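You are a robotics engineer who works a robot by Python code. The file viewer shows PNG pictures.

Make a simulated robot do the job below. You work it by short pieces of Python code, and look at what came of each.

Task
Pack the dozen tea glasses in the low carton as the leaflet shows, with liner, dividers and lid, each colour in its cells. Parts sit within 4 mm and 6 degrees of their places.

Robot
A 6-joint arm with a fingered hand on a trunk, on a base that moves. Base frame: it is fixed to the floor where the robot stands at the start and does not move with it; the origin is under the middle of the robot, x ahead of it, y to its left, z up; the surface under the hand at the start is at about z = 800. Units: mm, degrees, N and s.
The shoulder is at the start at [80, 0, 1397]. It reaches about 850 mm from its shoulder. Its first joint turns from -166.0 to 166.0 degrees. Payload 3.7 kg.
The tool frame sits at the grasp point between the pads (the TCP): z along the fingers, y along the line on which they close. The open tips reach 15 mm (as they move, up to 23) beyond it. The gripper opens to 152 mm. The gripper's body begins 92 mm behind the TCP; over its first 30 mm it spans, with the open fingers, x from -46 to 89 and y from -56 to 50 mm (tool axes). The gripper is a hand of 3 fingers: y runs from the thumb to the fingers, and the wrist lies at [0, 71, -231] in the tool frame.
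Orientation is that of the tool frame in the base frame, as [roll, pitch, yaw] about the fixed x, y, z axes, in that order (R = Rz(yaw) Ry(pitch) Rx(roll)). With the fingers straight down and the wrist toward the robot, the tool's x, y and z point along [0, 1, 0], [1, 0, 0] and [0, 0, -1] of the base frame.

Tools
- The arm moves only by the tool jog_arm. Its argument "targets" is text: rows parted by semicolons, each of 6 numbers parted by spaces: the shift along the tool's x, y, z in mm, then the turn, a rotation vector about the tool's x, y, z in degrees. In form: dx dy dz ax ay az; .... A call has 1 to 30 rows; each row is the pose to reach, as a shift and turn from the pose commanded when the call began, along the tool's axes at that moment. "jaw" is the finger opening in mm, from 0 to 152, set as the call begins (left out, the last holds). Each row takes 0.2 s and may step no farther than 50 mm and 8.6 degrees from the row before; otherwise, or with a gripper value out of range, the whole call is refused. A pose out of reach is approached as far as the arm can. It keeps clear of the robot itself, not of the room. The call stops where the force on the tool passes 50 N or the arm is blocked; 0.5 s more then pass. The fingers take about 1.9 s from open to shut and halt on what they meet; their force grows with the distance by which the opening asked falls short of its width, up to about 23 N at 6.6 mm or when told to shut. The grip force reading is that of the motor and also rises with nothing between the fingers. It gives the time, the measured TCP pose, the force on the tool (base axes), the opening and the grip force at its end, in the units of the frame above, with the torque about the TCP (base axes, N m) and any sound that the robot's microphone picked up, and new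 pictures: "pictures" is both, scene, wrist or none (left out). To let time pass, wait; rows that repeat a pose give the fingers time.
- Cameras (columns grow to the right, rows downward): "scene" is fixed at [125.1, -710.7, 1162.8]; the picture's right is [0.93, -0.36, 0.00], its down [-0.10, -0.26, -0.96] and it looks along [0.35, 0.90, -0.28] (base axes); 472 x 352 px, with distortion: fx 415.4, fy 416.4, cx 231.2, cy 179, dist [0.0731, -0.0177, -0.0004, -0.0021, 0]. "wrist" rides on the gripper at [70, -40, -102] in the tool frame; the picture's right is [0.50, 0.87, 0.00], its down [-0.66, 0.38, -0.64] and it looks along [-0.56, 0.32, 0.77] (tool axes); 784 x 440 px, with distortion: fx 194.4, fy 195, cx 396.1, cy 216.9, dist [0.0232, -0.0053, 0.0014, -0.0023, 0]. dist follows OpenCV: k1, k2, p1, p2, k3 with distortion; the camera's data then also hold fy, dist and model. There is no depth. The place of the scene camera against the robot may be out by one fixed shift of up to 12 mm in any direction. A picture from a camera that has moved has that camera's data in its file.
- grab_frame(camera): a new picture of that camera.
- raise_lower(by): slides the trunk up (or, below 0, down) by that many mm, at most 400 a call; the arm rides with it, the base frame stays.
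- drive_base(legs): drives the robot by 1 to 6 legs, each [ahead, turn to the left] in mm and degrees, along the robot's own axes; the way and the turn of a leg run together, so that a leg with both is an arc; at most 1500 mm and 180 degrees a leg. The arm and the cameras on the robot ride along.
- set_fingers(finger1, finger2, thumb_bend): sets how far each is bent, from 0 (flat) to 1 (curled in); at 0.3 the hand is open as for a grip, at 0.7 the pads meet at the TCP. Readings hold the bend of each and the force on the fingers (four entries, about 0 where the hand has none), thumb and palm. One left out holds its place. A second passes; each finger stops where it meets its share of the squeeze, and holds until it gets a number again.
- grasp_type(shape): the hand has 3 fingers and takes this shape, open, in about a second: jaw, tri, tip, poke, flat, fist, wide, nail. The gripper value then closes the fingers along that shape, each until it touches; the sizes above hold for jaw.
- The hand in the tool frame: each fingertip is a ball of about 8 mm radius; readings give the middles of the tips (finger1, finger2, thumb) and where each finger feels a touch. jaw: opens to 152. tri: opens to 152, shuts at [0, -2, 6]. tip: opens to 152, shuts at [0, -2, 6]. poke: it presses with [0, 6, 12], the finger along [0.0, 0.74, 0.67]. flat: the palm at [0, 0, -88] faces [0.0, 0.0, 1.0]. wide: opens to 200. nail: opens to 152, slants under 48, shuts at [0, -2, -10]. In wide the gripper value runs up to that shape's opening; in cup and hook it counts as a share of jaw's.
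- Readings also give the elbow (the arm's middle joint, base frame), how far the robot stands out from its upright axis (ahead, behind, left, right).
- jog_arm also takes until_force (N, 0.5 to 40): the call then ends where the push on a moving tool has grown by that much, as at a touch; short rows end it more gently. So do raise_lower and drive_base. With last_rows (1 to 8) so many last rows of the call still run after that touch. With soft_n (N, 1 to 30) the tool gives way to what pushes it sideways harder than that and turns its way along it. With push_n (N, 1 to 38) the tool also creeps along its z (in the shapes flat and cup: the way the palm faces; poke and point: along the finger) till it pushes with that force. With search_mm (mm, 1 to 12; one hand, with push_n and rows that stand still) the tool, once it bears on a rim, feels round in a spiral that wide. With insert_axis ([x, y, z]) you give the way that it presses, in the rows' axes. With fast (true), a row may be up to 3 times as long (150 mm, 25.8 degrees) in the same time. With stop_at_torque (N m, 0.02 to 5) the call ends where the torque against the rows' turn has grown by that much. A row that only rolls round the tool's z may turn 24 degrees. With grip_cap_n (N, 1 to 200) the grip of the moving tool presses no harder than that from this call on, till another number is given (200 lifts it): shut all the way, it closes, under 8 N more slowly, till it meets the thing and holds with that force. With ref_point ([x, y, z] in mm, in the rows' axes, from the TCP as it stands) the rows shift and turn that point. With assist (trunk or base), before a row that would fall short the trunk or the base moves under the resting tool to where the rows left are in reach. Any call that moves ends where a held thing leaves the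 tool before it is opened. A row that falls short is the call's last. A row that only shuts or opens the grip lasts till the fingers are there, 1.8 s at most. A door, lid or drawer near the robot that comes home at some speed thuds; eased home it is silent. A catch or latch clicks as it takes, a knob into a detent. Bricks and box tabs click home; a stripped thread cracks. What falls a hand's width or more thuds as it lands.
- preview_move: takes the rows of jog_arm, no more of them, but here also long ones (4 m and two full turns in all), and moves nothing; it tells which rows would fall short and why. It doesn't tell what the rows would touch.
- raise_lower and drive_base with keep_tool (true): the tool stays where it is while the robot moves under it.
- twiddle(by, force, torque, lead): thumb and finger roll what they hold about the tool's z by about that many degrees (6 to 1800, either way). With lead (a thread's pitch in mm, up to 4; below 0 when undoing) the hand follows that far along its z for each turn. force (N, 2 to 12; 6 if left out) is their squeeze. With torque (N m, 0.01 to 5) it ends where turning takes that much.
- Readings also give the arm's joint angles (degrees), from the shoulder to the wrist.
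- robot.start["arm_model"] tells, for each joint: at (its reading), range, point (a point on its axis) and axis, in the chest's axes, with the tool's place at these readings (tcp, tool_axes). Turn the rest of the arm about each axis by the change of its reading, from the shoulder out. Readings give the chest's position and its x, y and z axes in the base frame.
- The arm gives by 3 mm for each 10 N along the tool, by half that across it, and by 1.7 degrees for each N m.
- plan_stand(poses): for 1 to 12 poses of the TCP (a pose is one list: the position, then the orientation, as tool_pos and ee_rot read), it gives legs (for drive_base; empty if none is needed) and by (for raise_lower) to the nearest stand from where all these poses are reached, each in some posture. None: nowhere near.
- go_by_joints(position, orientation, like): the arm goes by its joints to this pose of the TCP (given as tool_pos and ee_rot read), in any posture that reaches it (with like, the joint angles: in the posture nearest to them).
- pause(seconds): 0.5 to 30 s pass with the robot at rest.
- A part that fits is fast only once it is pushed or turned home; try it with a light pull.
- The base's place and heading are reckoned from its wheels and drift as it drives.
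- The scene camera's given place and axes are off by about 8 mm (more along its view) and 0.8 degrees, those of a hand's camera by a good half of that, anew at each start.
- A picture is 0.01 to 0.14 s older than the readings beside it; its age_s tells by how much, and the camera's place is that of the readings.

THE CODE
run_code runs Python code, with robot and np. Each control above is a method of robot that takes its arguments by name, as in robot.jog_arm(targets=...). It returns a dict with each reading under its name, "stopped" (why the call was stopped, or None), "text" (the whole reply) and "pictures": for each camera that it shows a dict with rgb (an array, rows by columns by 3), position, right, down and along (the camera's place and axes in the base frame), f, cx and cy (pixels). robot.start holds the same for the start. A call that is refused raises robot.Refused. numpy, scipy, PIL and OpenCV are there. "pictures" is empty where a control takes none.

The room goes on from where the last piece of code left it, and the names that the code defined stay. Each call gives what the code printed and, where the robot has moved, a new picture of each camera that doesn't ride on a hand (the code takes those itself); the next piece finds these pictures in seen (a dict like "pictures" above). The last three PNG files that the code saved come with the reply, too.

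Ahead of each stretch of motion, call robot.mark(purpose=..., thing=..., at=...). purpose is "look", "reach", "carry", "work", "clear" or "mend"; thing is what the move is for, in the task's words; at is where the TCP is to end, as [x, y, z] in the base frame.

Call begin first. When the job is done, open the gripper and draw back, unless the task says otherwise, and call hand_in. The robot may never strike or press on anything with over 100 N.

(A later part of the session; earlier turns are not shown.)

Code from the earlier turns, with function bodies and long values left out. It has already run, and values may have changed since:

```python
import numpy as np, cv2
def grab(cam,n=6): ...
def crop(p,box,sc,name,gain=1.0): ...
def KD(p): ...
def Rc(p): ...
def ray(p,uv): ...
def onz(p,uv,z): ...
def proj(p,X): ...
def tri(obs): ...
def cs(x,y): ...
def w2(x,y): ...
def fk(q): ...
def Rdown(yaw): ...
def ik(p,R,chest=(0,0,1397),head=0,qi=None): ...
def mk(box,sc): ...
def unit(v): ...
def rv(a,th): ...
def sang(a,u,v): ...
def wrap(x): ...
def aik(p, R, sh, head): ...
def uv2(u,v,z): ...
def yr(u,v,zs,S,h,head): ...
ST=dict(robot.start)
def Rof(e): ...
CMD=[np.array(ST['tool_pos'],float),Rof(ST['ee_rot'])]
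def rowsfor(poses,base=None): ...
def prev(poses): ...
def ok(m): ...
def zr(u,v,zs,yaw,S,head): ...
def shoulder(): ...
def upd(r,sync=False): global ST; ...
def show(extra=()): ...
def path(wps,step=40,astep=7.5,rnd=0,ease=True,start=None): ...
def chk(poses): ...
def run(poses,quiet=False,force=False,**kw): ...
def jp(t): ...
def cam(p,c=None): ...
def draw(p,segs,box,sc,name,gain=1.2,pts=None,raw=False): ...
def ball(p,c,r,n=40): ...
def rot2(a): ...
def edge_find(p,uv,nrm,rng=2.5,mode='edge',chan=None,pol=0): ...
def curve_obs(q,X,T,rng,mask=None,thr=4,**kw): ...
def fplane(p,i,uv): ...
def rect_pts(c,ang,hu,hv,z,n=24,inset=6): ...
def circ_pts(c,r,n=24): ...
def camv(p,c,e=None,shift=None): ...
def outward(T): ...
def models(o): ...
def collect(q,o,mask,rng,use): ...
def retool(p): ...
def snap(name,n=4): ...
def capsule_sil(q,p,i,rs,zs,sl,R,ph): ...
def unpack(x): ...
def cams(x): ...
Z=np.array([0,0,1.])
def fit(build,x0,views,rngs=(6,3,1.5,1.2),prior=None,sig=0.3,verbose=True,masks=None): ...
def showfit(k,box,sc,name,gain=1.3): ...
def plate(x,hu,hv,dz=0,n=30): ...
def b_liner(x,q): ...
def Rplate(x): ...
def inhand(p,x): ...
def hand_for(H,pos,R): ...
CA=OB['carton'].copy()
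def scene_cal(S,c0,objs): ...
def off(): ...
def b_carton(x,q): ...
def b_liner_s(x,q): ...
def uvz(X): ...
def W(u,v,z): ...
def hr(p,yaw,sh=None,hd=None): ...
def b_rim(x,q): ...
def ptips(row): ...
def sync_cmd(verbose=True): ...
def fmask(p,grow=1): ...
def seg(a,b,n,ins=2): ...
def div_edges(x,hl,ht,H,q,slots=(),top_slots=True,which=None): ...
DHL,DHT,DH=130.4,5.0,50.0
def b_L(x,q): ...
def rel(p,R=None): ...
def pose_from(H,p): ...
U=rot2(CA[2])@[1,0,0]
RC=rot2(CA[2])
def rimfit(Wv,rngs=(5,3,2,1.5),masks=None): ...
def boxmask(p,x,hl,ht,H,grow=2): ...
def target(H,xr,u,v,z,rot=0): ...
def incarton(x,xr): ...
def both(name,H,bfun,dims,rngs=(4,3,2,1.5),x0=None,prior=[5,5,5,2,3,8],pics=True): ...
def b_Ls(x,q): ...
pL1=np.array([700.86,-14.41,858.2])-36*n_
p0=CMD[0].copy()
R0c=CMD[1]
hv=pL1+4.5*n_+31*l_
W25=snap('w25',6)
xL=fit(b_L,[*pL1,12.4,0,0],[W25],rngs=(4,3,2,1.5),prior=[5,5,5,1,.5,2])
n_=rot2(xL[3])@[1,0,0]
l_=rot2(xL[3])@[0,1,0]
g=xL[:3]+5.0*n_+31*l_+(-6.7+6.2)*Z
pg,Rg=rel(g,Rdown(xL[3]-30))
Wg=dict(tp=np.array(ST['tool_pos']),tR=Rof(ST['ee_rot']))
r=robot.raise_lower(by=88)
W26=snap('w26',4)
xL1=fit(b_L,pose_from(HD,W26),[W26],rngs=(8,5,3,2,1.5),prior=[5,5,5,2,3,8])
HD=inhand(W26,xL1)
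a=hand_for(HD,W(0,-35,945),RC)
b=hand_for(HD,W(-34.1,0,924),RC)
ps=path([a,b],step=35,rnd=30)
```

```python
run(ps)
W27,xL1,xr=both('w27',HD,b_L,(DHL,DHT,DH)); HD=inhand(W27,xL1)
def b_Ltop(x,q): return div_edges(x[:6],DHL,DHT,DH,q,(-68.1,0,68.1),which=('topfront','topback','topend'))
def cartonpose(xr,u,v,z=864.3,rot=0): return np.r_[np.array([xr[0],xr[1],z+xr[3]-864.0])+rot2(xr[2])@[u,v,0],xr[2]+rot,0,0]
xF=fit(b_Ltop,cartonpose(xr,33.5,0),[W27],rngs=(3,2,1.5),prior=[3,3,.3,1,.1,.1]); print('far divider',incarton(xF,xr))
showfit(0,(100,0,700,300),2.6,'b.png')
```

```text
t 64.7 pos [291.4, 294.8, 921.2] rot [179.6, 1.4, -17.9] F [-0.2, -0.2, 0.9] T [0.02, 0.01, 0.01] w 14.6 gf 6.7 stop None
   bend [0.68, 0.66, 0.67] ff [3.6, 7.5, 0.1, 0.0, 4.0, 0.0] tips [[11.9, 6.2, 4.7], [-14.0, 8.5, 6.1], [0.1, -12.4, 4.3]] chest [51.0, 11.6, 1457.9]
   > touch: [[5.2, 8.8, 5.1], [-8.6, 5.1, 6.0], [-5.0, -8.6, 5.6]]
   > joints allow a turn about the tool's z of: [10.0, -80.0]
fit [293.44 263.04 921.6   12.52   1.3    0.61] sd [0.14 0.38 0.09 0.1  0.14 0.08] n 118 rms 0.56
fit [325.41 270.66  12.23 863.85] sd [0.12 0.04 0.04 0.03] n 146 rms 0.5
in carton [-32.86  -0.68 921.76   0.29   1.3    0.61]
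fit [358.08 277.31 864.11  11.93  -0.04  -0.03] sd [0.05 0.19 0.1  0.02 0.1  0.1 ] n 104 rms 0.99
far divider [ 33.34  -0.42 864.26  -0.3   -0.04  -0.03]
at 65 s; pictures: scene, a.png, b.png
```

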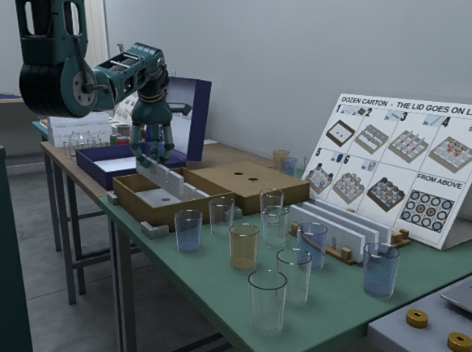

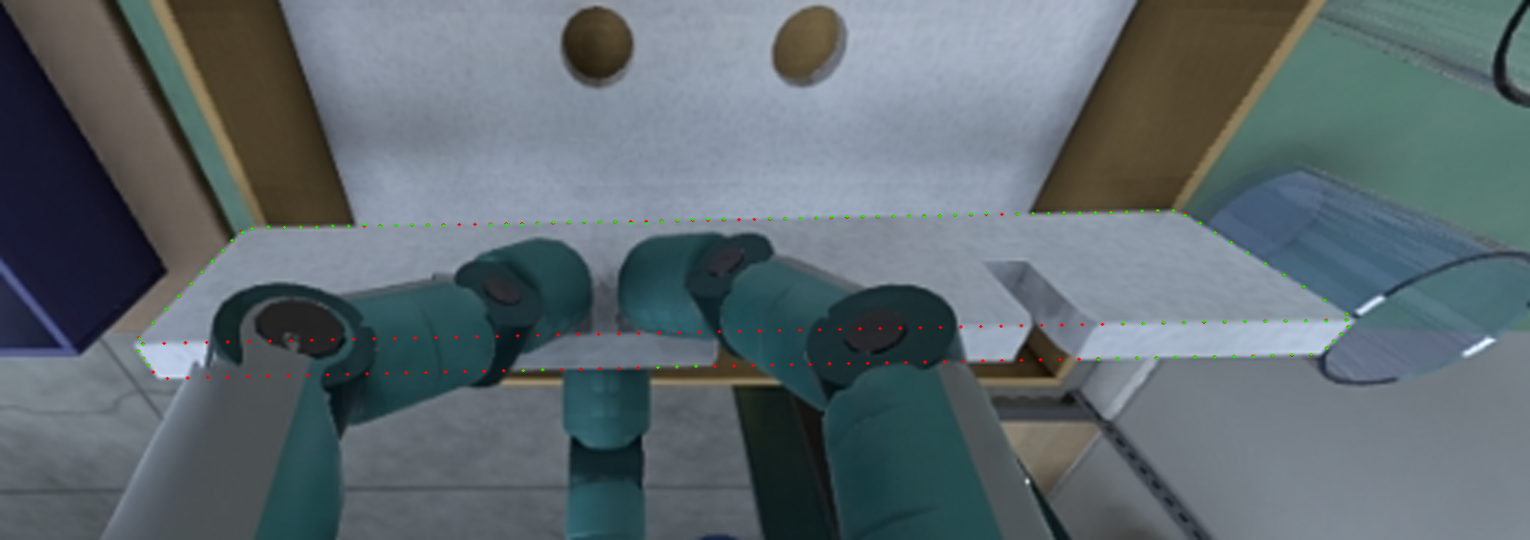

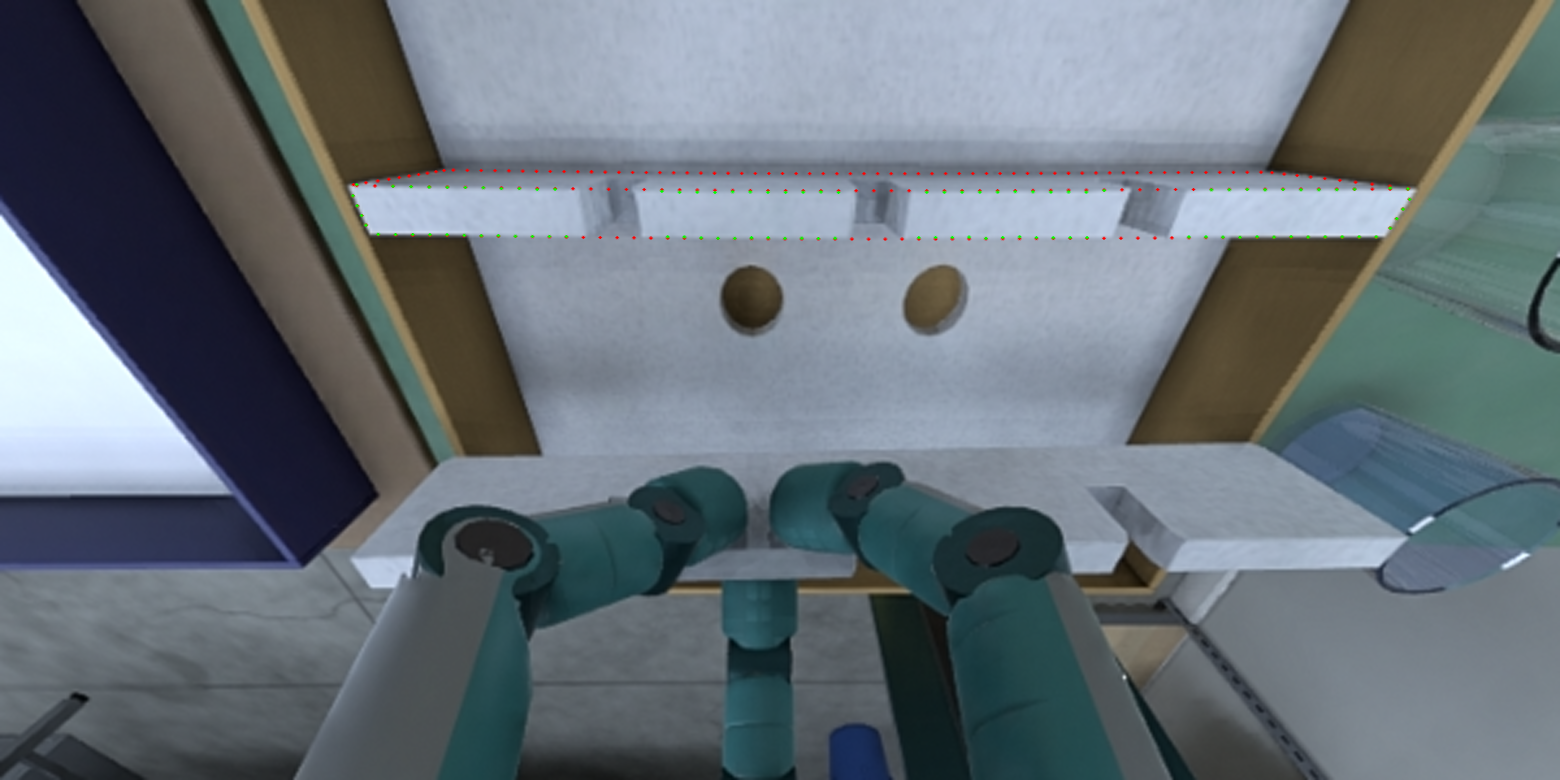

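```python
run([target(HD,xr,-34.6,-0.1,z,-0.2) for z in (922,920,917,914,910,904,897,889,881,875,872)],until_force=3)
W28,xL1,xr=both('w28',HD,b_L,(DHL,DHT,DH)); HD=inhand(W28,xL1)
xF=fit(b_Ltop,cartonpose(xr,33.5,0),[W28],rngs=(3,2,1.5),prior=[3,3,.3,1,.1,.1]); print('far divider',incarton(xF,xr))
showfit(0,(0,0,784,300),2,'b.png')
```

```text
t 67.8 pos [289.1, 297.4, 873.0] rot [178.8, 0.1, -18.5] F [-0.7, -1.3, -0.6] T [0.03, -0.04, -0.02] w 16.1 gf 6.8 stop None
   bend [0.69, 0.66, 0.66] ff [3.6, 7.2, 0.1, 0.0, 3.6, 0.1] tips [[11.1, 5.4, 4.4], [-13.9, 8.4, 5.1], [-0.3, -12.5, 3.3]] chest [51.0, 11.6, 1457.9]
   > touch: [[5.5, 8.5, 4.9], [-9.1, 4.8, 4.9], [-5.3, -9.6, 5.4]]
   > joints allow a turn about the tool's z of: [10.0, -90.0]
fit [290.66 265.6  874.7   11.86  -0.34  -0.82] sd [0.13 0.4  0.11 0.1  0.15 0.09] n 119 rms 0.63
fit [325.28 271.76  11.99 864.23] sd [0.08 0.03 0.03 0.02] n 178 rms 0.82
in carton [-35.15   1.17 874.47  -0.13  -0.34  -0.82]
fit [357.53 278.46 864.59  11.82  -0.1   -0.04] sd [0.06 0.23 0.07 0.02 0.09 0.1 ] n 105 rms 1.0
far divider [ 32.95  -0.14 864.36  -0.17  -0.1   -0.04]
at 68 s; pictures: scene, a.png, b.png
```

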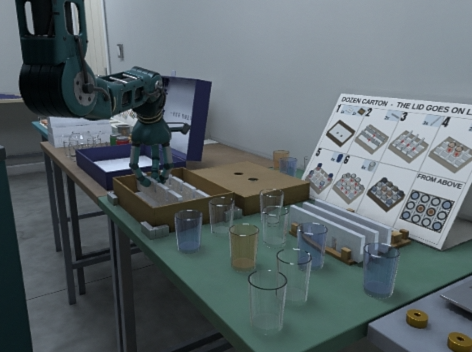

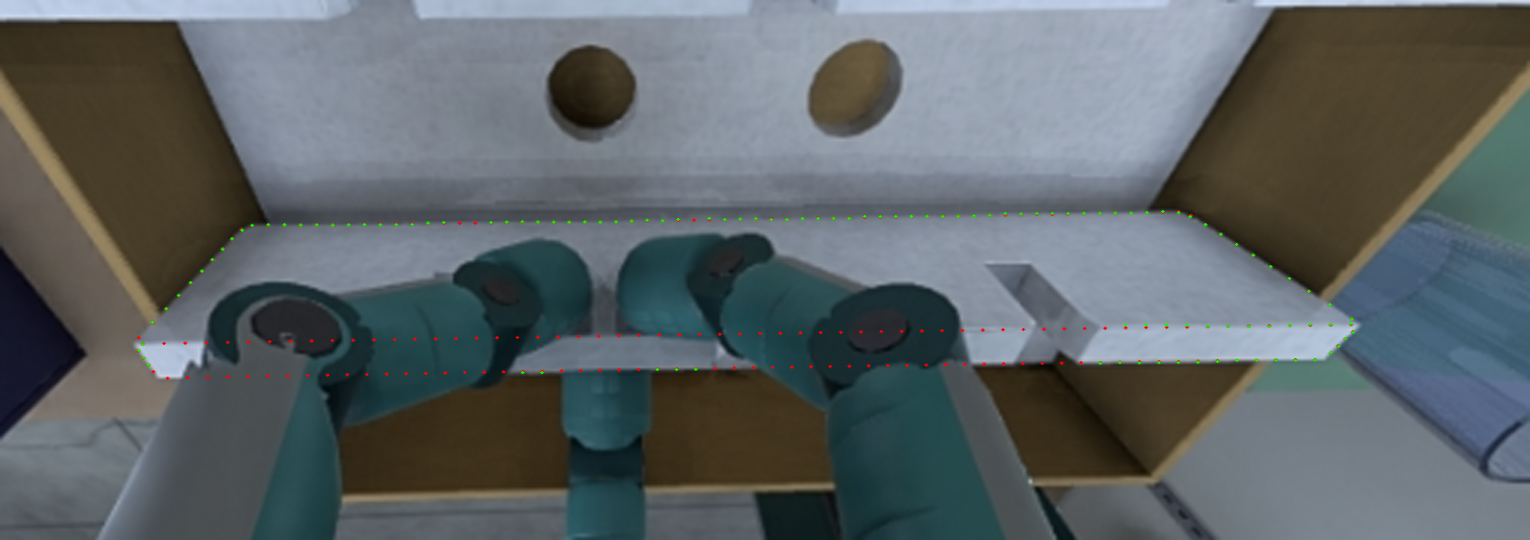

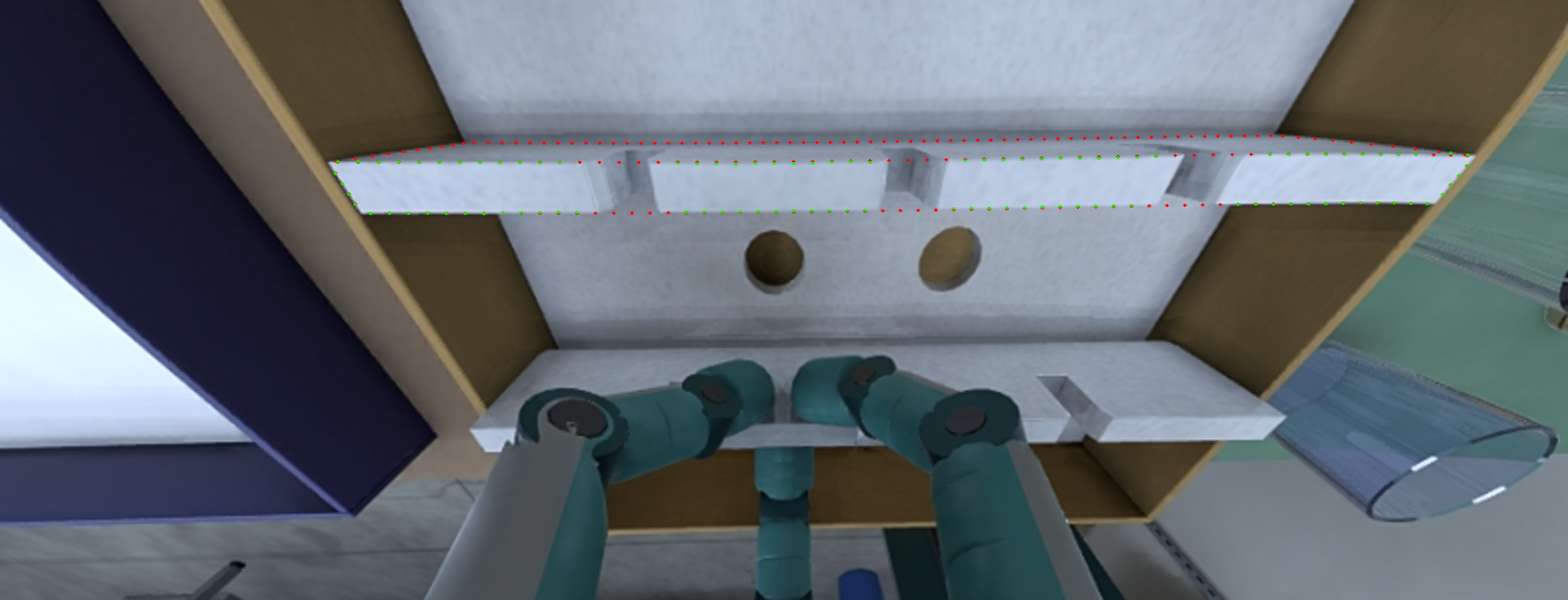

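```python
run([target(HD,xr,-34.7,0,z,-0.15) for z in (873,870.5,868.5,867,866,865,864.2)],until_force=2.5)
W29,xL1,xr=both('w29',HD,b_Ls,(DHL,DHT,DH),prior=[3,3,3,1,1,2])
```

```text
t 69.9 pos [288.5, 295.4, 862.3] rot [178.4, 1.2, -18.4] F [0.1, 0.1, 0.5] T [0.02, 0.0, 0.0] w 15.1 gf 6.4 stop stopped in row 7: the force on the tool changed by as much as was asked; the commanded pose now lies on the row's line, as far along as the tool got
   bend [0.69, 0.67, 0.67] ff [3.7, 7.8, 0.1, 0.0, 4.0, 0.0] tips [[11.3, 5.7, 5.6], [-13.9, 8.4, 5.1], [0.3, -12.4, 5.0]] chest [50.9, 11.4, 1457.9]
   > touch: [[4.7, 9.2, 4.4], [-9.0, 4.8, 6.1], [-4.1, -9.5, 5.2]]
   > joints allow a turn about the tool's z of: [10.0, -100.0]
   > stopped in row 7: the force on the tool changed by as much as was asked; the commanded pose now lies on the row's line, as far along as the tool got
fit [290.27 263.42 863.93  12.1   -0.09   0.57] sd [0.24 0.68 0.14 0.19 0.23 0.16] n 62 rms 0.47
fit [325.14 270.66  12.21 863.6 ] sd [0.08 0.03 0.03 0.02] n 180 rms 0.85
in carton [-35.61   0.31 864.33  -0.12  -0.09   0.57]
at 70 s; pictures: scene, a.png
```

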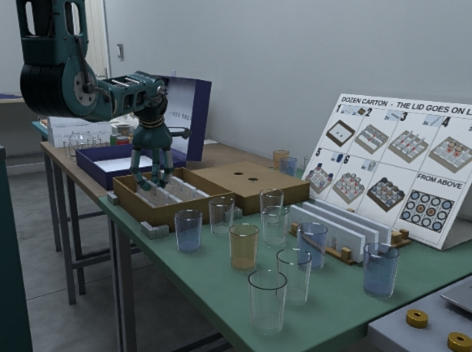

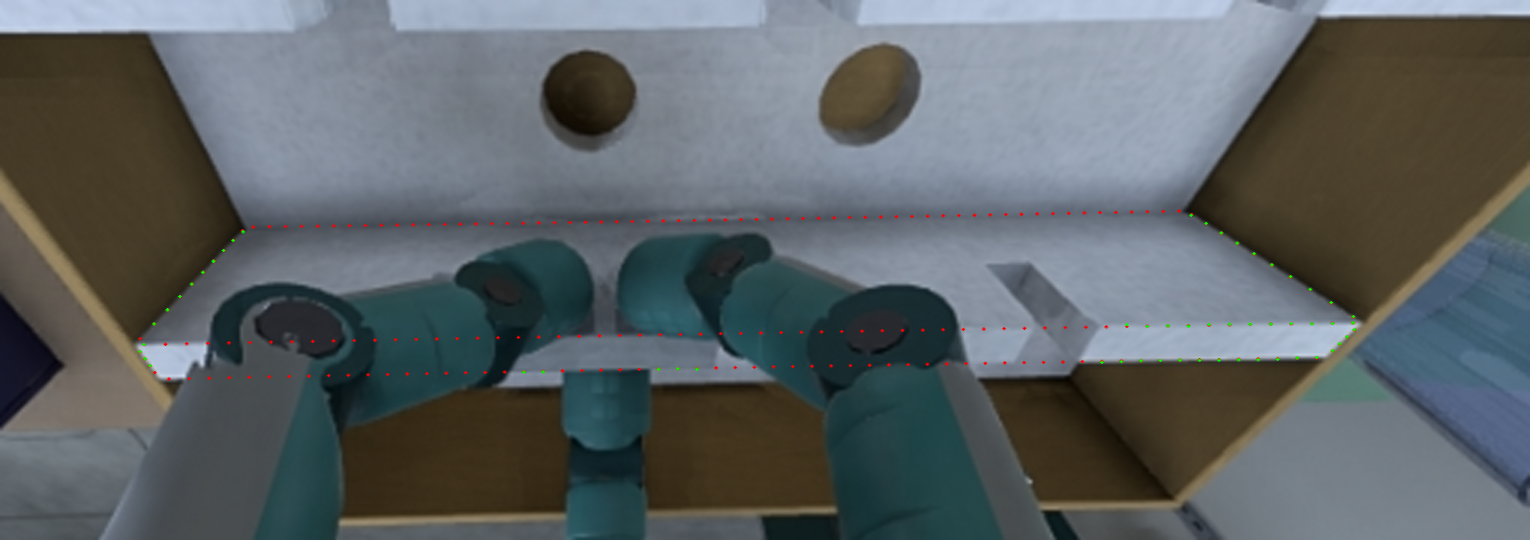

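```python
sync_cmd()
p0=CMD[0].copy(); R0c=CMD[1]
run([(p0+1.3*Z+0.3*U,R0c),(p0+1.5*Z+1.4*U,R0c),(p0+1.0*Z+1.4*U,R0c),(p0+0.2*Z+1.4*U,R0c)])
W30,xL1,xr=both('w30',HD,b_Ls,(DHL,DHT,DH),prior=[3,3,3,1,1,2],pics=False)
robot.mark(purpose='clear',thing='long divider',at=[290,295,920])
run([(CMD[0],CMD[1])],jaw=29)
W31,xL1,xr=both('w31',None,b_Ls,(DHL,DHT,DH),x0=xL1,prior=[3,3,1,1,.3,1])
xF=fit(b_Ltop,cartonpose(xr,33.5,0),[W31],rngs=(3,2,1.5),prior=[3,3,.3,1,.1,.1]); print('far divider',incarton(xF,xr))
```

```text
cmd [288.67 295.08 862.33] [178.54   1.1  -18.44] was [288.5 295.4 862.3] [178.4   1.2 -18.4] read [288.5, 295.4, 862.3] [178.4, 1.2, -18.4]
t 71.2 pos [289.5, 294.9, 863.8] rot [178.4, 1.2, -18.5] F [-0.3, 0.2, 0.1] T [0.03, 0.0, 0.04] w 14.4 gf 6.7 stop None
   bend [0.68, 0.66, 0.67] ff [3.5, 7.6, 0.0, 0.0, 4.3, 0.1] tips [[11.3, 5.7, 5.6], [-13.9, 8.4, 5.1], [0.3, -12.4, 5.0]] chest [51.0, 11.5, 1457.9]
   > touch: [[4.9, 8.9, 4.3], [-9.7, 4.8, 5.1], [-4.8, -9.3, 4.9]]
   > joints allow a turn about the tool's z of: [10.0, -100.0]
fit [291.22 262.9  865.2   11.9   -0.11   1.31] sd [0.24 0.68 0.14 0.18 0.23 0.16] n 61 rms 0.45
fit [324.09 270.07  12.09 864.8 ] sd [0.09 0.03 0.04 0.02] n 183 rms 0.9
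in carton [-33.64  -0.12 864.4   -0.19  -0.11   1.31]
t 72.3 pos [289.4, 294.9, 863.7] rot [178.4, 1.2, -18.5] F [-0.2, -0.1, 0.8] T [-0.01, 0.0, -0.01] w 28.8 gf 0.1 stop None
   bend [0.63, 0.62, 0.63] ff [0.0, 0.0, 0.0, 0.1, 0.0, 0.1] tips [[18.7, 10.9, 6.3], [-20.0, 11.7, 6.4], [0.1, -22.1, 6.5]] chest [50.9, 11.5, 1457.9]
   > mean force: [-0.13, -0.15, 0.32]
   > joints allow a turn about the tool's z of: [10.0, -100.0]
fit [290.   263.87 865.06  12.09  -0.37   0.25] sd [0.21 0.82 0.13 0.2  0.23 0.21] n 66 rms 0.86
fit [323.97 270.06  12.09 864.73] sd [0.08 0.03 0.04 0.02] n 180 rms 0.91
in carton [-34.51   1.07 864.33  -0.01  -0.37   0.25]
fit [356.47 276.78 865.13  11.89  -0.06  -0.04] sd [0.06 0.25 0.06 0.02 0.09 0.1 ] n 106 rms 1.0
far divider [ 33.19  -0.23 864.4   -0.2   -0.06  -0.04]
at 72 s; pictures: scene, a.png
```

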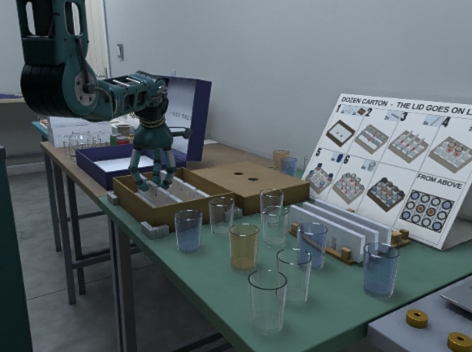

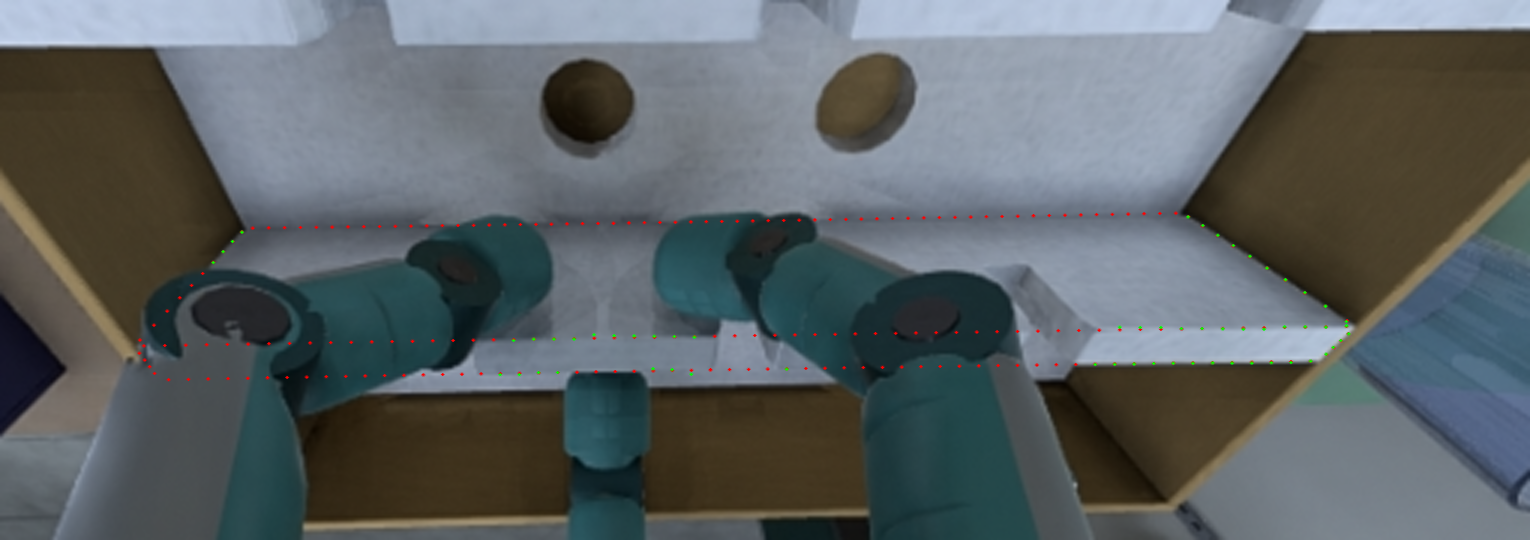

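```python
n_=rot2(12.35)@[1,0,0]; l_=rot2(12.35)@[0,1,0]
pS3=np.array([664.55,-22.78,858.5])-36*n_
p0=CMD[0].copy(); R0c=CMD[1]
YS=12.35-90
hv=pS3-5*n_
ps=[(p0+dz*Z-0.5*U,R0c) for dz in (3,10,22)]
ps+=path([(p0+55*Z+10*U,R0c),(hv+57*Z,Rdown(YS)),(hv+30*Z,Rdown(YS))],step=45,rnd=30,start=ps[-1]); print(chk(ps),len(ps))
run(ps[:3],quiet=True)
robot.mark(purpose='reach',thing='short divider',at=list(map(float,hv)))
run(ps[3:],jaw=23)
W32=snap('w32',6)
SHL=96.4
def b_S(x,q): return div_edges(x[:6],SHL,DHT,DH,q,(-34.1,34.1),top_slots=False)
xS=fit(b_S,[*pS3,12.35,0,0],[W32],rngs=(5,3,2,1.5),prior=[5,5,5,1,.5,2]); showfit(0,(0,0,784,440),2,'a.png')
```

```text
{'reach': 50.2, 'q6': 42.8, 'q7': 14.6, 'col': 97.8, 'q4': 33.1, 'rho': 239.5} 17
t 76.6 pos [623.9, -29.4, 888.5] rot [-179.8, 0.1, -77.4] F [0.0, -0.1, 0.5] T [-0.01, -0.03, -0.01] w 23.4 gf 0.1 stop None
   bend [0.64, 0.65, 0.64] ff [0.0, 0.0, 0.0, 0.1, 0.0, 0.0] tips [[17.5, 9.3, 5.9], [-15.5, 9.0, 6.1], [-0.6, -20.7, 5.4]] chest [51.0, 11.7, 1457.9]
   > joints allow a turn about the tool's z of: [10.0, -60.0]
fit [629.97 -30.81 858.47  12.15   0.1   -0.31] sd [0.04 0.13 0.22 0.04 0.16 0.07] n 161 rms 0.61
at 77 s; pictures: scene, a.png
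```

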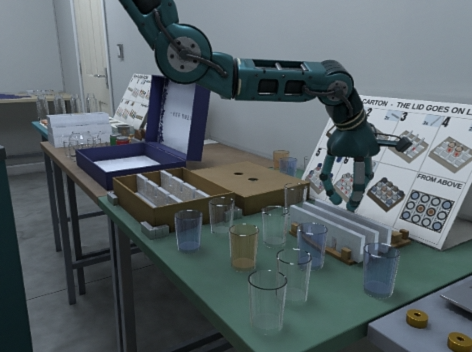

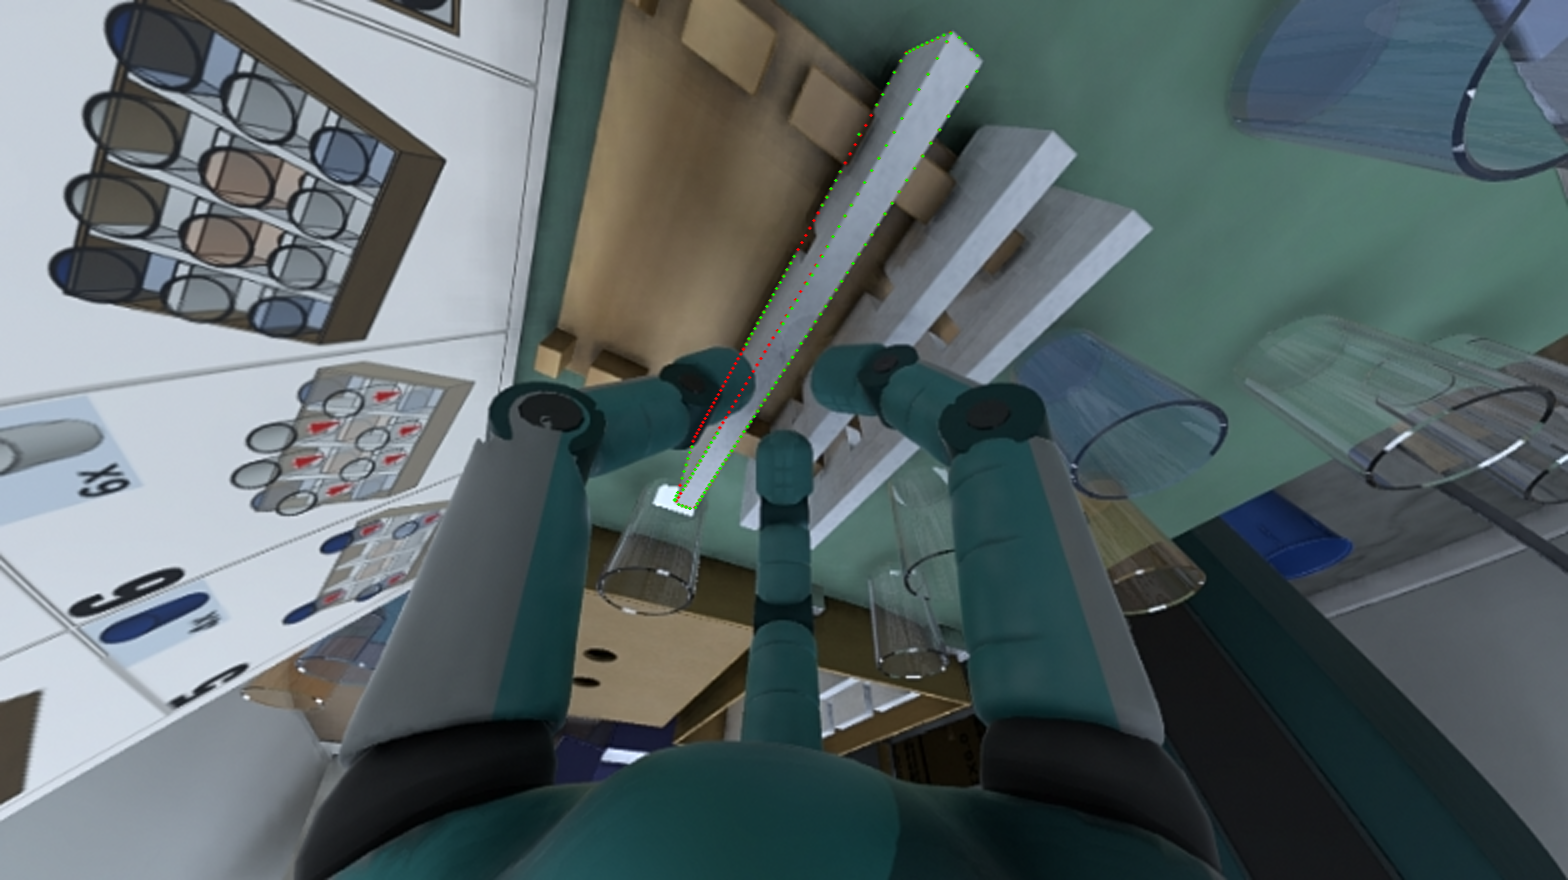

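```python
def pick_short(xS):
    n_=rot2(xS[3])@[1,0,0]
    g=xS[:3]-5.0*n_+(-6.5+6.2)*Z
    pg,Rg=rel(g,Rdown(xS[3]-90)); h=CMD[0][2]-pg[2]
    run([(pg+dz*Z,Rg) for dz in (h-4,h-10,h-15,9,5.5,3,1,0,0)],until_force=6)
    robot.mark(purpose='work',thing='short divider',at=list(map(float,CMD[0])))
    run([(CMD[0],CMD[1])],jaw=12,grip_cap_n=8)
    return inhand(dict(tp=np.array(ST['tool_pos']),tR=Rof(ST['ee_rot'])),xS)
HS=pick_short(xS)
robot.mark(purpose='carry',thing='short divider',at=list(map(float,W(0,5,870))))
p0=CMD[0].copy()
run([(p0+dz*Z,CMD[1]) for dz in (3,10,22,38,56,72,83,87)])
W33=snap('w33',4)
xS=fit(b_S,pose_from(HS,W33),[W33],rngs=(8,5,3,2,1.5),prior=[5,5,5,2,3,8]); HS=inhand(W33,xS); print(HS)
showfit(0,(200,0,600,300),3,'a.png')
```

```text
t 78.8 pos [625.7, -33.7, 858.5] rot [179.9, -0.5, -78.2] F [-0.2, 0.6, -0.5] T [-0.01, 0.02, -0.01] w 23.4 gf 0.1 stop None
   bend [0.64, 0.65, 0.64] ff [0.0, 0.0, 0.1, 0.0, 0.0, 0.1] tips [[17.5, 9.3, 5.9], [-15.5, 9.0, 6.1], [-0.6, -20.7, 5.4]] chest [51.2, 11.5, 1457.9]
   > joints allow a turn about the tool's z of: [10.0, -40.0]
t 79.8 pos [625.6, -33.8, 858.3] rot [179.9, -0.5, -78.2] F [-0.4, 1.3, 0.6] T [-0.03, -0.02, -0.01] w 16.4 gf 7.8 stop None
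   bend [0.69, 0.69, 0.65] ff [3.8, 3.9, 0.0, 0.0, 7.8, 0.0] tips [[10.4, 5.6, 4.3], [-9.7, 6.1, 3.8], [0.1, -15.6, 6.0]] chest [51.2, 11.5, 1457.9]
   > mean force: [0.24, -0.01, 0.11]
   > touch: [[10.2, -0.2, 4.4], [-10.2, -0.3, 4.7], [0.1, -10.2, 6.2]]
   > joints allow a turn about the tool's z of: [10.0, -40.0]
t 82.0 pos [624.6, -32.6, 945.1] rot [179.7, -0.1, -78.2] F [-0.8, -0.7, -0.4] T [-0.01, 0.01, 0.01] w 16.5 gf 7.7 stop None
   bend [0.69, 0.69, 0.65] ff [4.1, 4.2, 0.1, 0.0, 8.4, 0.0] tips [[10.4, 5.6, 4.3], [-9.7, 6.1, 3.8], [0.1, -15.6, 6.0]] chest [51.1, 11.5, 1457.9]
   > touch: [[9.9, -0.6, 4.7], [-10.3, 0.5, 3.9], [0.3, -9.9, 4.8]]
   > joints allow a turn about the tool's z of: [10.0, -90.0]
fit [630.12 -26.14 951.99  12.68  -3.17   2.44] sd [0.06 0.13 0.24 0.05 0.17 0.08] n 156 rms 1.2
(array([-5.19, -6.69, -6.94]), array([[-0.01, -1.  , -0.05],
       [-1.  ,  0.02, -0.04],
       [ 0.04,  0.05, -1.  ]]))
at 82 s; pictures: scene, a.png
```

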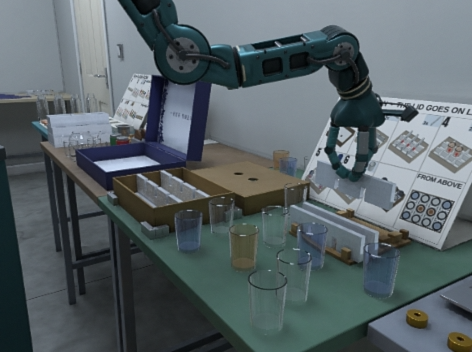

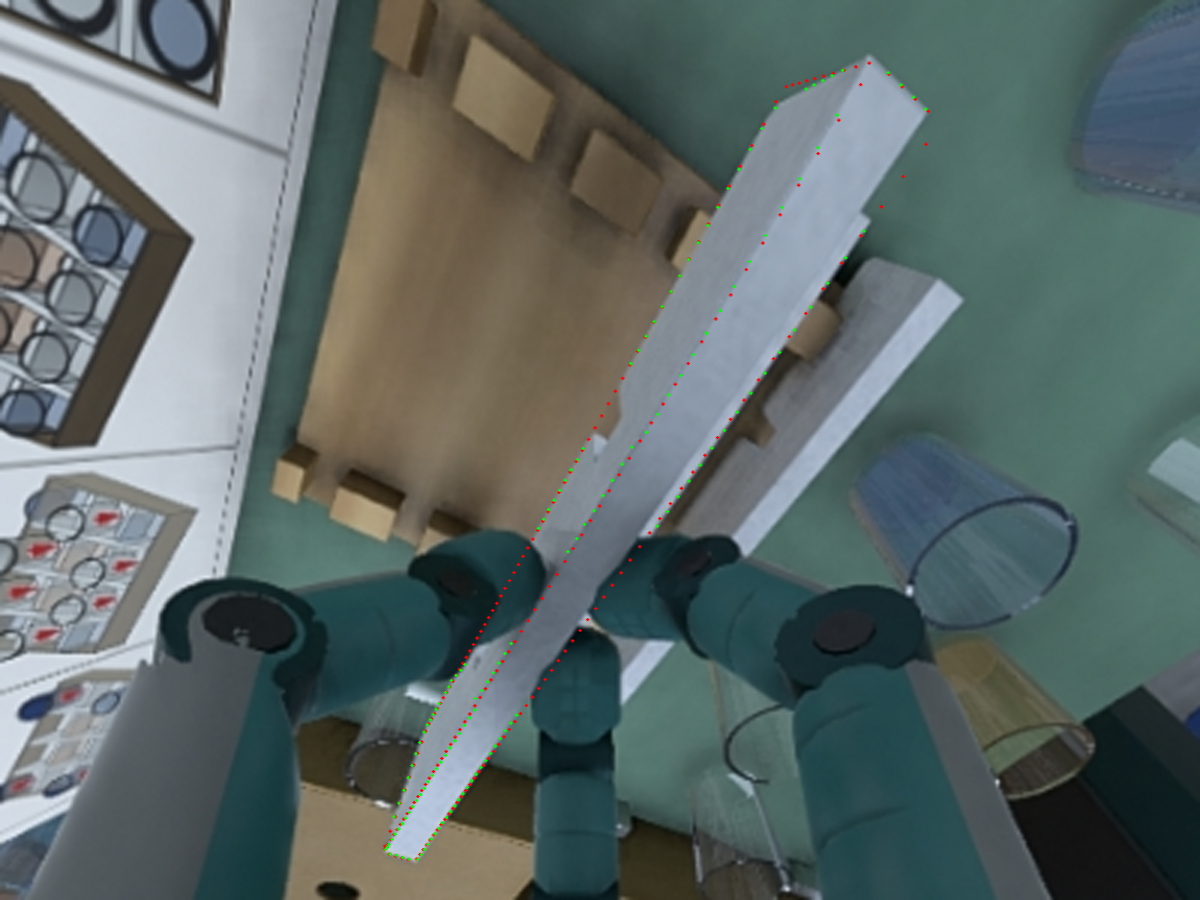

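```python
HS0=(np.array([0,-5.1,-1.]),np.array([[0,-1,0],[-1,0,0],[0,0,-1.]]))
m=fmask(W33); m2=np.zeros(m.shape,np.uint8); cv2.line(m2,(488,74),(418,177),1,9); m|=m2>0
xS=fit(b_S,pose_from(HS0,W33),[W33],rngs=(6,4,3,2,1.5),prior=[3,3,3,2,3,8],masks=[m]); HS=inhand(W33,xS); print(HS)
showfit(0,(200,0,600,300),3,'a.png')
for v in (0,68.2,-68.2):
    a=hand_for(HS,W(15,v-50,945),rot2(CA[2]+90-12)); b=hand_for(HS,W(-0.6,v,924),rot2(CA[2]+90))
    ps=path([a,b],step=35,rnd=30); print(v,chk(ps),len(ps))
```

```text
fit [629.46 -29.84 945.91  11.83   1.48   1.97] sd [0.05 0.16 0.23 0.04 0.17 0.07] n 148 rms 0.91
(array([-1.71, -5.31, -0.84]), array([[-0.  , -1.  ,  0.03],
       [-1.  ,  0.  , -0.03],
       [ 0.03, -0.03, -1.  ]]))
0 {'reach': 92.4, 'q6': 25.7, 'q7': 21.3, 'col': 107.6, 'q4': 29.1, 'rho': 245.6} 14
68.2 {'reach': 91.6, 'q6': 32.8, 'q7': 20.6, 'col': 125.6, 'q4': 31.8, 'rho': 263.3} 16
-68.2 {'reach': 91.3, 'q6': 16.5, 'q7': 21.8, 'col': 98.7, 'q4': 28.8, 'rho': 238.4} 14
at 82 s; pictures: a.png
```

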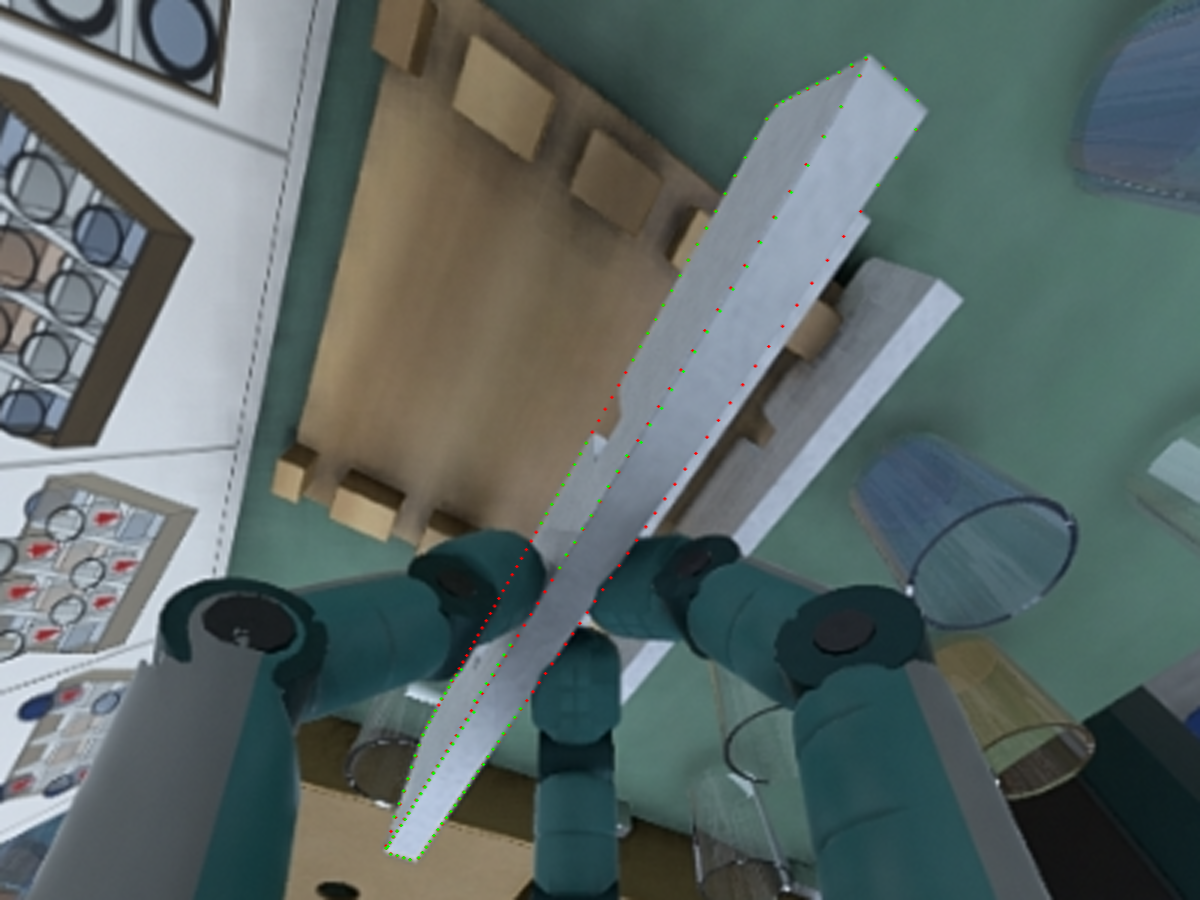

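```python
def carry_short(v):
    a=hand_for(HS,W(15,v-50,945),rot2(CA[2]+90-12)); b=hand_for(HS,W(-0.6,v,924),rot2(CA[2]+90))
    run(path([a,b],step=32,astep=6.5,rnd=30))
carry_short(0)
W34=snap('w34',6)
xS=fit(b_S,pose_from(HS,W34),[W34],rngs=(3,2,1.5),prior=[2,2,2,1,2,2]); print(inhand(W34,xS))
showfit(0,(200,0,600,300),3,'a.png')
mS=fmask(W34)|boxmask(W34,xS,SHL,DHT,DH)
xr=rimfit(W34,masks=[mS]); print(incarton(xS,xr))
xF=fit(b_Ltop,cartonpose(xr,33.2,0),[W34],rngs=(3,2,1.5),prior=[3,3,.3,1,.1,.1],masks=[mS]); print('far divider',incarton(xF,xr))
xN=fit(b_Ltop,cartonpose(xr,-34.7,0),[W34],rngs=(3,2,1.5),prior=[3,3,.3,1,.1,.1],masks=[mS]); print('near divider',incarton(xN,xr))
crop(W34,(0,0,784,440),2,'b.png',1.2)
```

```text
t 85.5 pos [327.0, 266.2, 922.9] rot [-178.5, -1.5, 12.1] F [-0.4, 1.1, 0.6] T [-0.01, 0.02, -0.02] w 17.3 gf 7.2 stop None
   bend [0.7, 0.7, 0.65] ff [3.9, 4.0, 0.0, 0.0, 7.9, 0.0] tips [[8.8, 5.1, 3.4], [-9.2, 4.9, 2.5], [-0.5, -16.9, 6.3]] chest [50.9, 11.7, 1457.9]
   > touch: [[9.2, -1.0, 4.9], [-9.4, -0.8, 5.2], [-0.1, -12.0, 5.0]]
   > joints allow a turn about the tool's z of: [50.0, -40.0]
fit [323.87 272.1  924.13 102.    -0.97   3.13] sd [0.13 0.04 0.19 0.03 0.14 0.06] n 164 rms 0.64
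(array([-1.79, -6.46, -1.11]), array([[ 0.  , -1.  ,  0.01],
       [-1.  , -0.  , -0.08],
       [ 0.08, -0.01, -1.  ]]))
fit [324.7  270.21  12.11 862.88] sd [0.03 0.03 0.02 0.05] n 198 rms 0.72
[ -0.41   2.02 925.26  89.89  -0.97   3.13]
fit [357.18 276.84 863.11  11.87  -0.02  -0.02] sd [0.08 0.19 0.2  0.03 0.1  0.1 ] n 81 rms 0.78
far divider [ 33.14  -0.33 864.24  -0.24  -0.02  -0.02]
fit [290.74 262.65 863.21  11.8   -0.     0.01] sd [0.23 0.22 0.29 0.07 0.1  0.1 ] n 50 rms 0.39
near divider [-34.79  -0.27 864.33  -0.31  -0.     0.01]
at 86 s; pictures: scene, a.png, b.png
```

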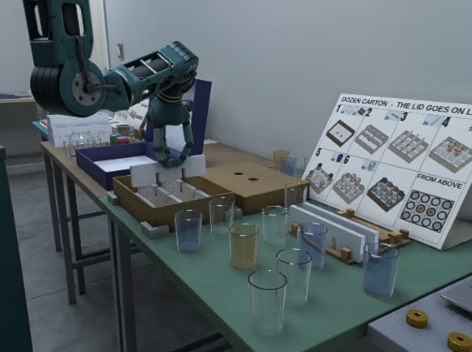

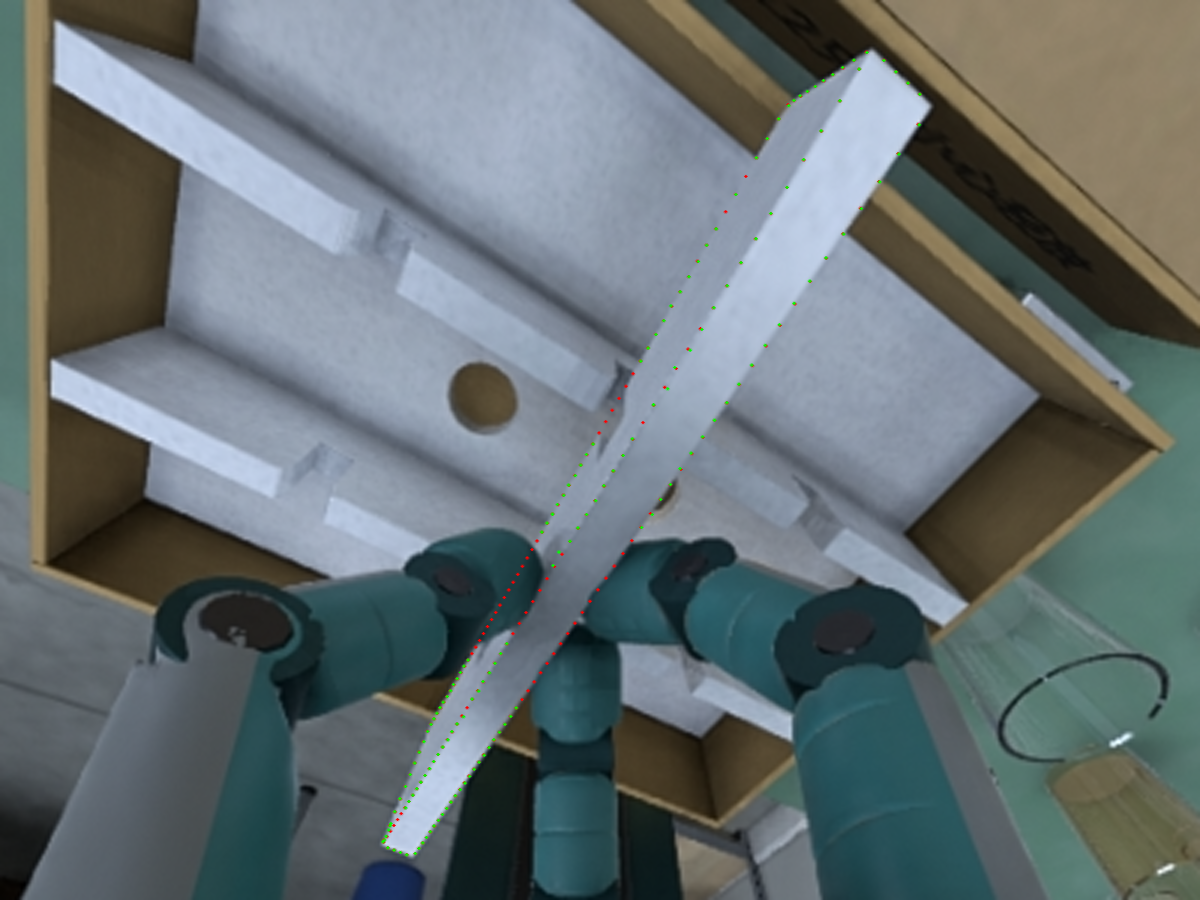

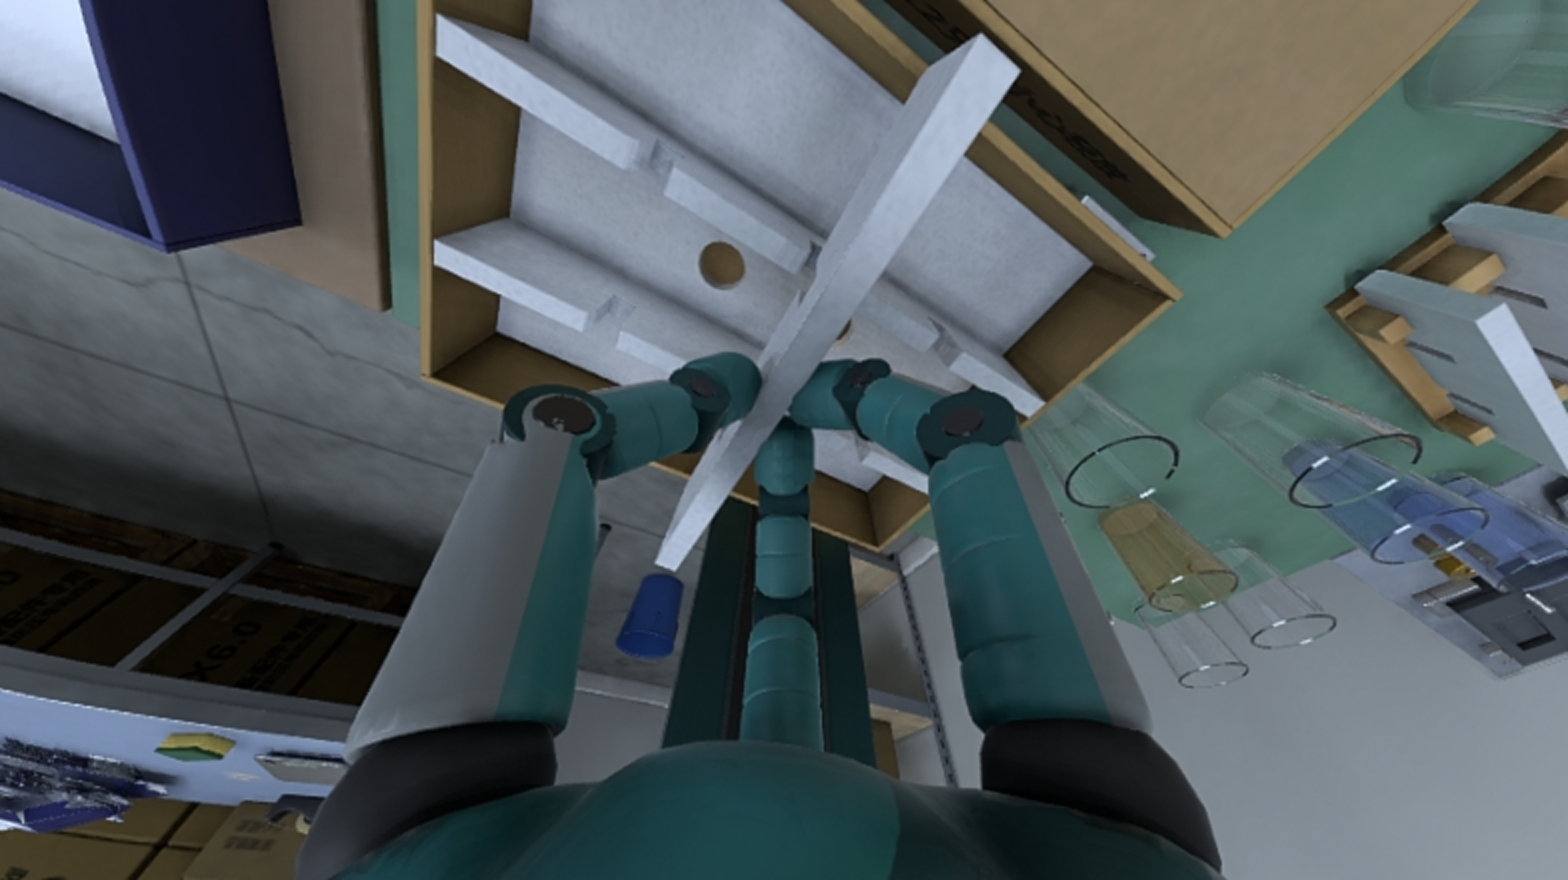

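```python
HS=inhand(W34,xS)
run([target(HS,xr,-0.1,-0.3,z,89.9) for z in (924,922,919,916.5,914,911,907,902,897,895)],until_force=3)
def meas_short(name,HS,pic=True,rngs=(3,2,1.5)):
    Wv=snap(name,6)
    xS=fit(b_S,pose_from(HS,Wv),[Wv],rngs=rngs,prior=[2,2,2,1,2,2])
    if pic: showfit(0,(200,0,600,320),3,'a.png')
    mS=fmask(Wv)|boxmask(Wv,xS,SHL,DHT,DH)
    xr=rimfit(Wv,masks=[mS]); print('short',incarton(xS,xr))
    xF=fit(b_Ltop,cartonpose(xr,33.2,0),[Wv],rngs=(3,2,1.5),prior=[3,3,.3,1,.1,.1],masks=[mS],verbose=False); print('far divider',incarton(xF,xr))
    xN=fit(b_Ltop,cartonpose(xr,-34.7,0),[Wv],rngs=(3,2,1.5),prior=[3,3,.3,1,.1,.1],masks=[mS],verbose=False); print('near divider',incarton(xN,xr))
    return Wv,xS,xr,inhand(Wv,xS)
W35,xS,xr,HS=meas_short('w35',HS)
```

```text
t 88.0 pos [326.8, 264.6, 891.4] rot [-175.2, -0.4, 12.0] F [0.4, -0.4, -0.5] T [0.0, -0.04, -0.01] w 17.3 gf 8.2 stop None
   bend [0.7, 0.7, 0.65] ff [3.9, 4.0, 0.1, 0.0, 8.0, 0.0] tips [[8.8, 5.1, 3.4], [-9.2, 4.9, 2.5], [-0.5, -16.9, 6.3]] chest [51.0, 11.5, 1457.9]
   > touch: [[8.2, 0.1, 4.8], [-8.9, -0.6, 5.1], [-0.1, -10.6, 4.8]]
   > joints allow a turn about the tool's z of: [50.0, -50.0]
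fit [323.76 270.5  892.98 101.94   0.2   -0.07] sd [0.12 0.03 0.19 0.03 0.14 0.06] n 163 rms 0.6
fit [323.86 271.66  12.05 863.26] sd [0.03 0.03 0.02 0.03] n 222 rms 0.85
short [ -0.33  -1.11 893.72  89.89   0.2   -0.07]
far divider [ 33.12  -0.33 864.32  -0.23  -0.04  -0.02]
near divider [-34.73  -0.4  864.35  -0.3    0.     0.01]
at 88 s; pictures: scene, a.png
```

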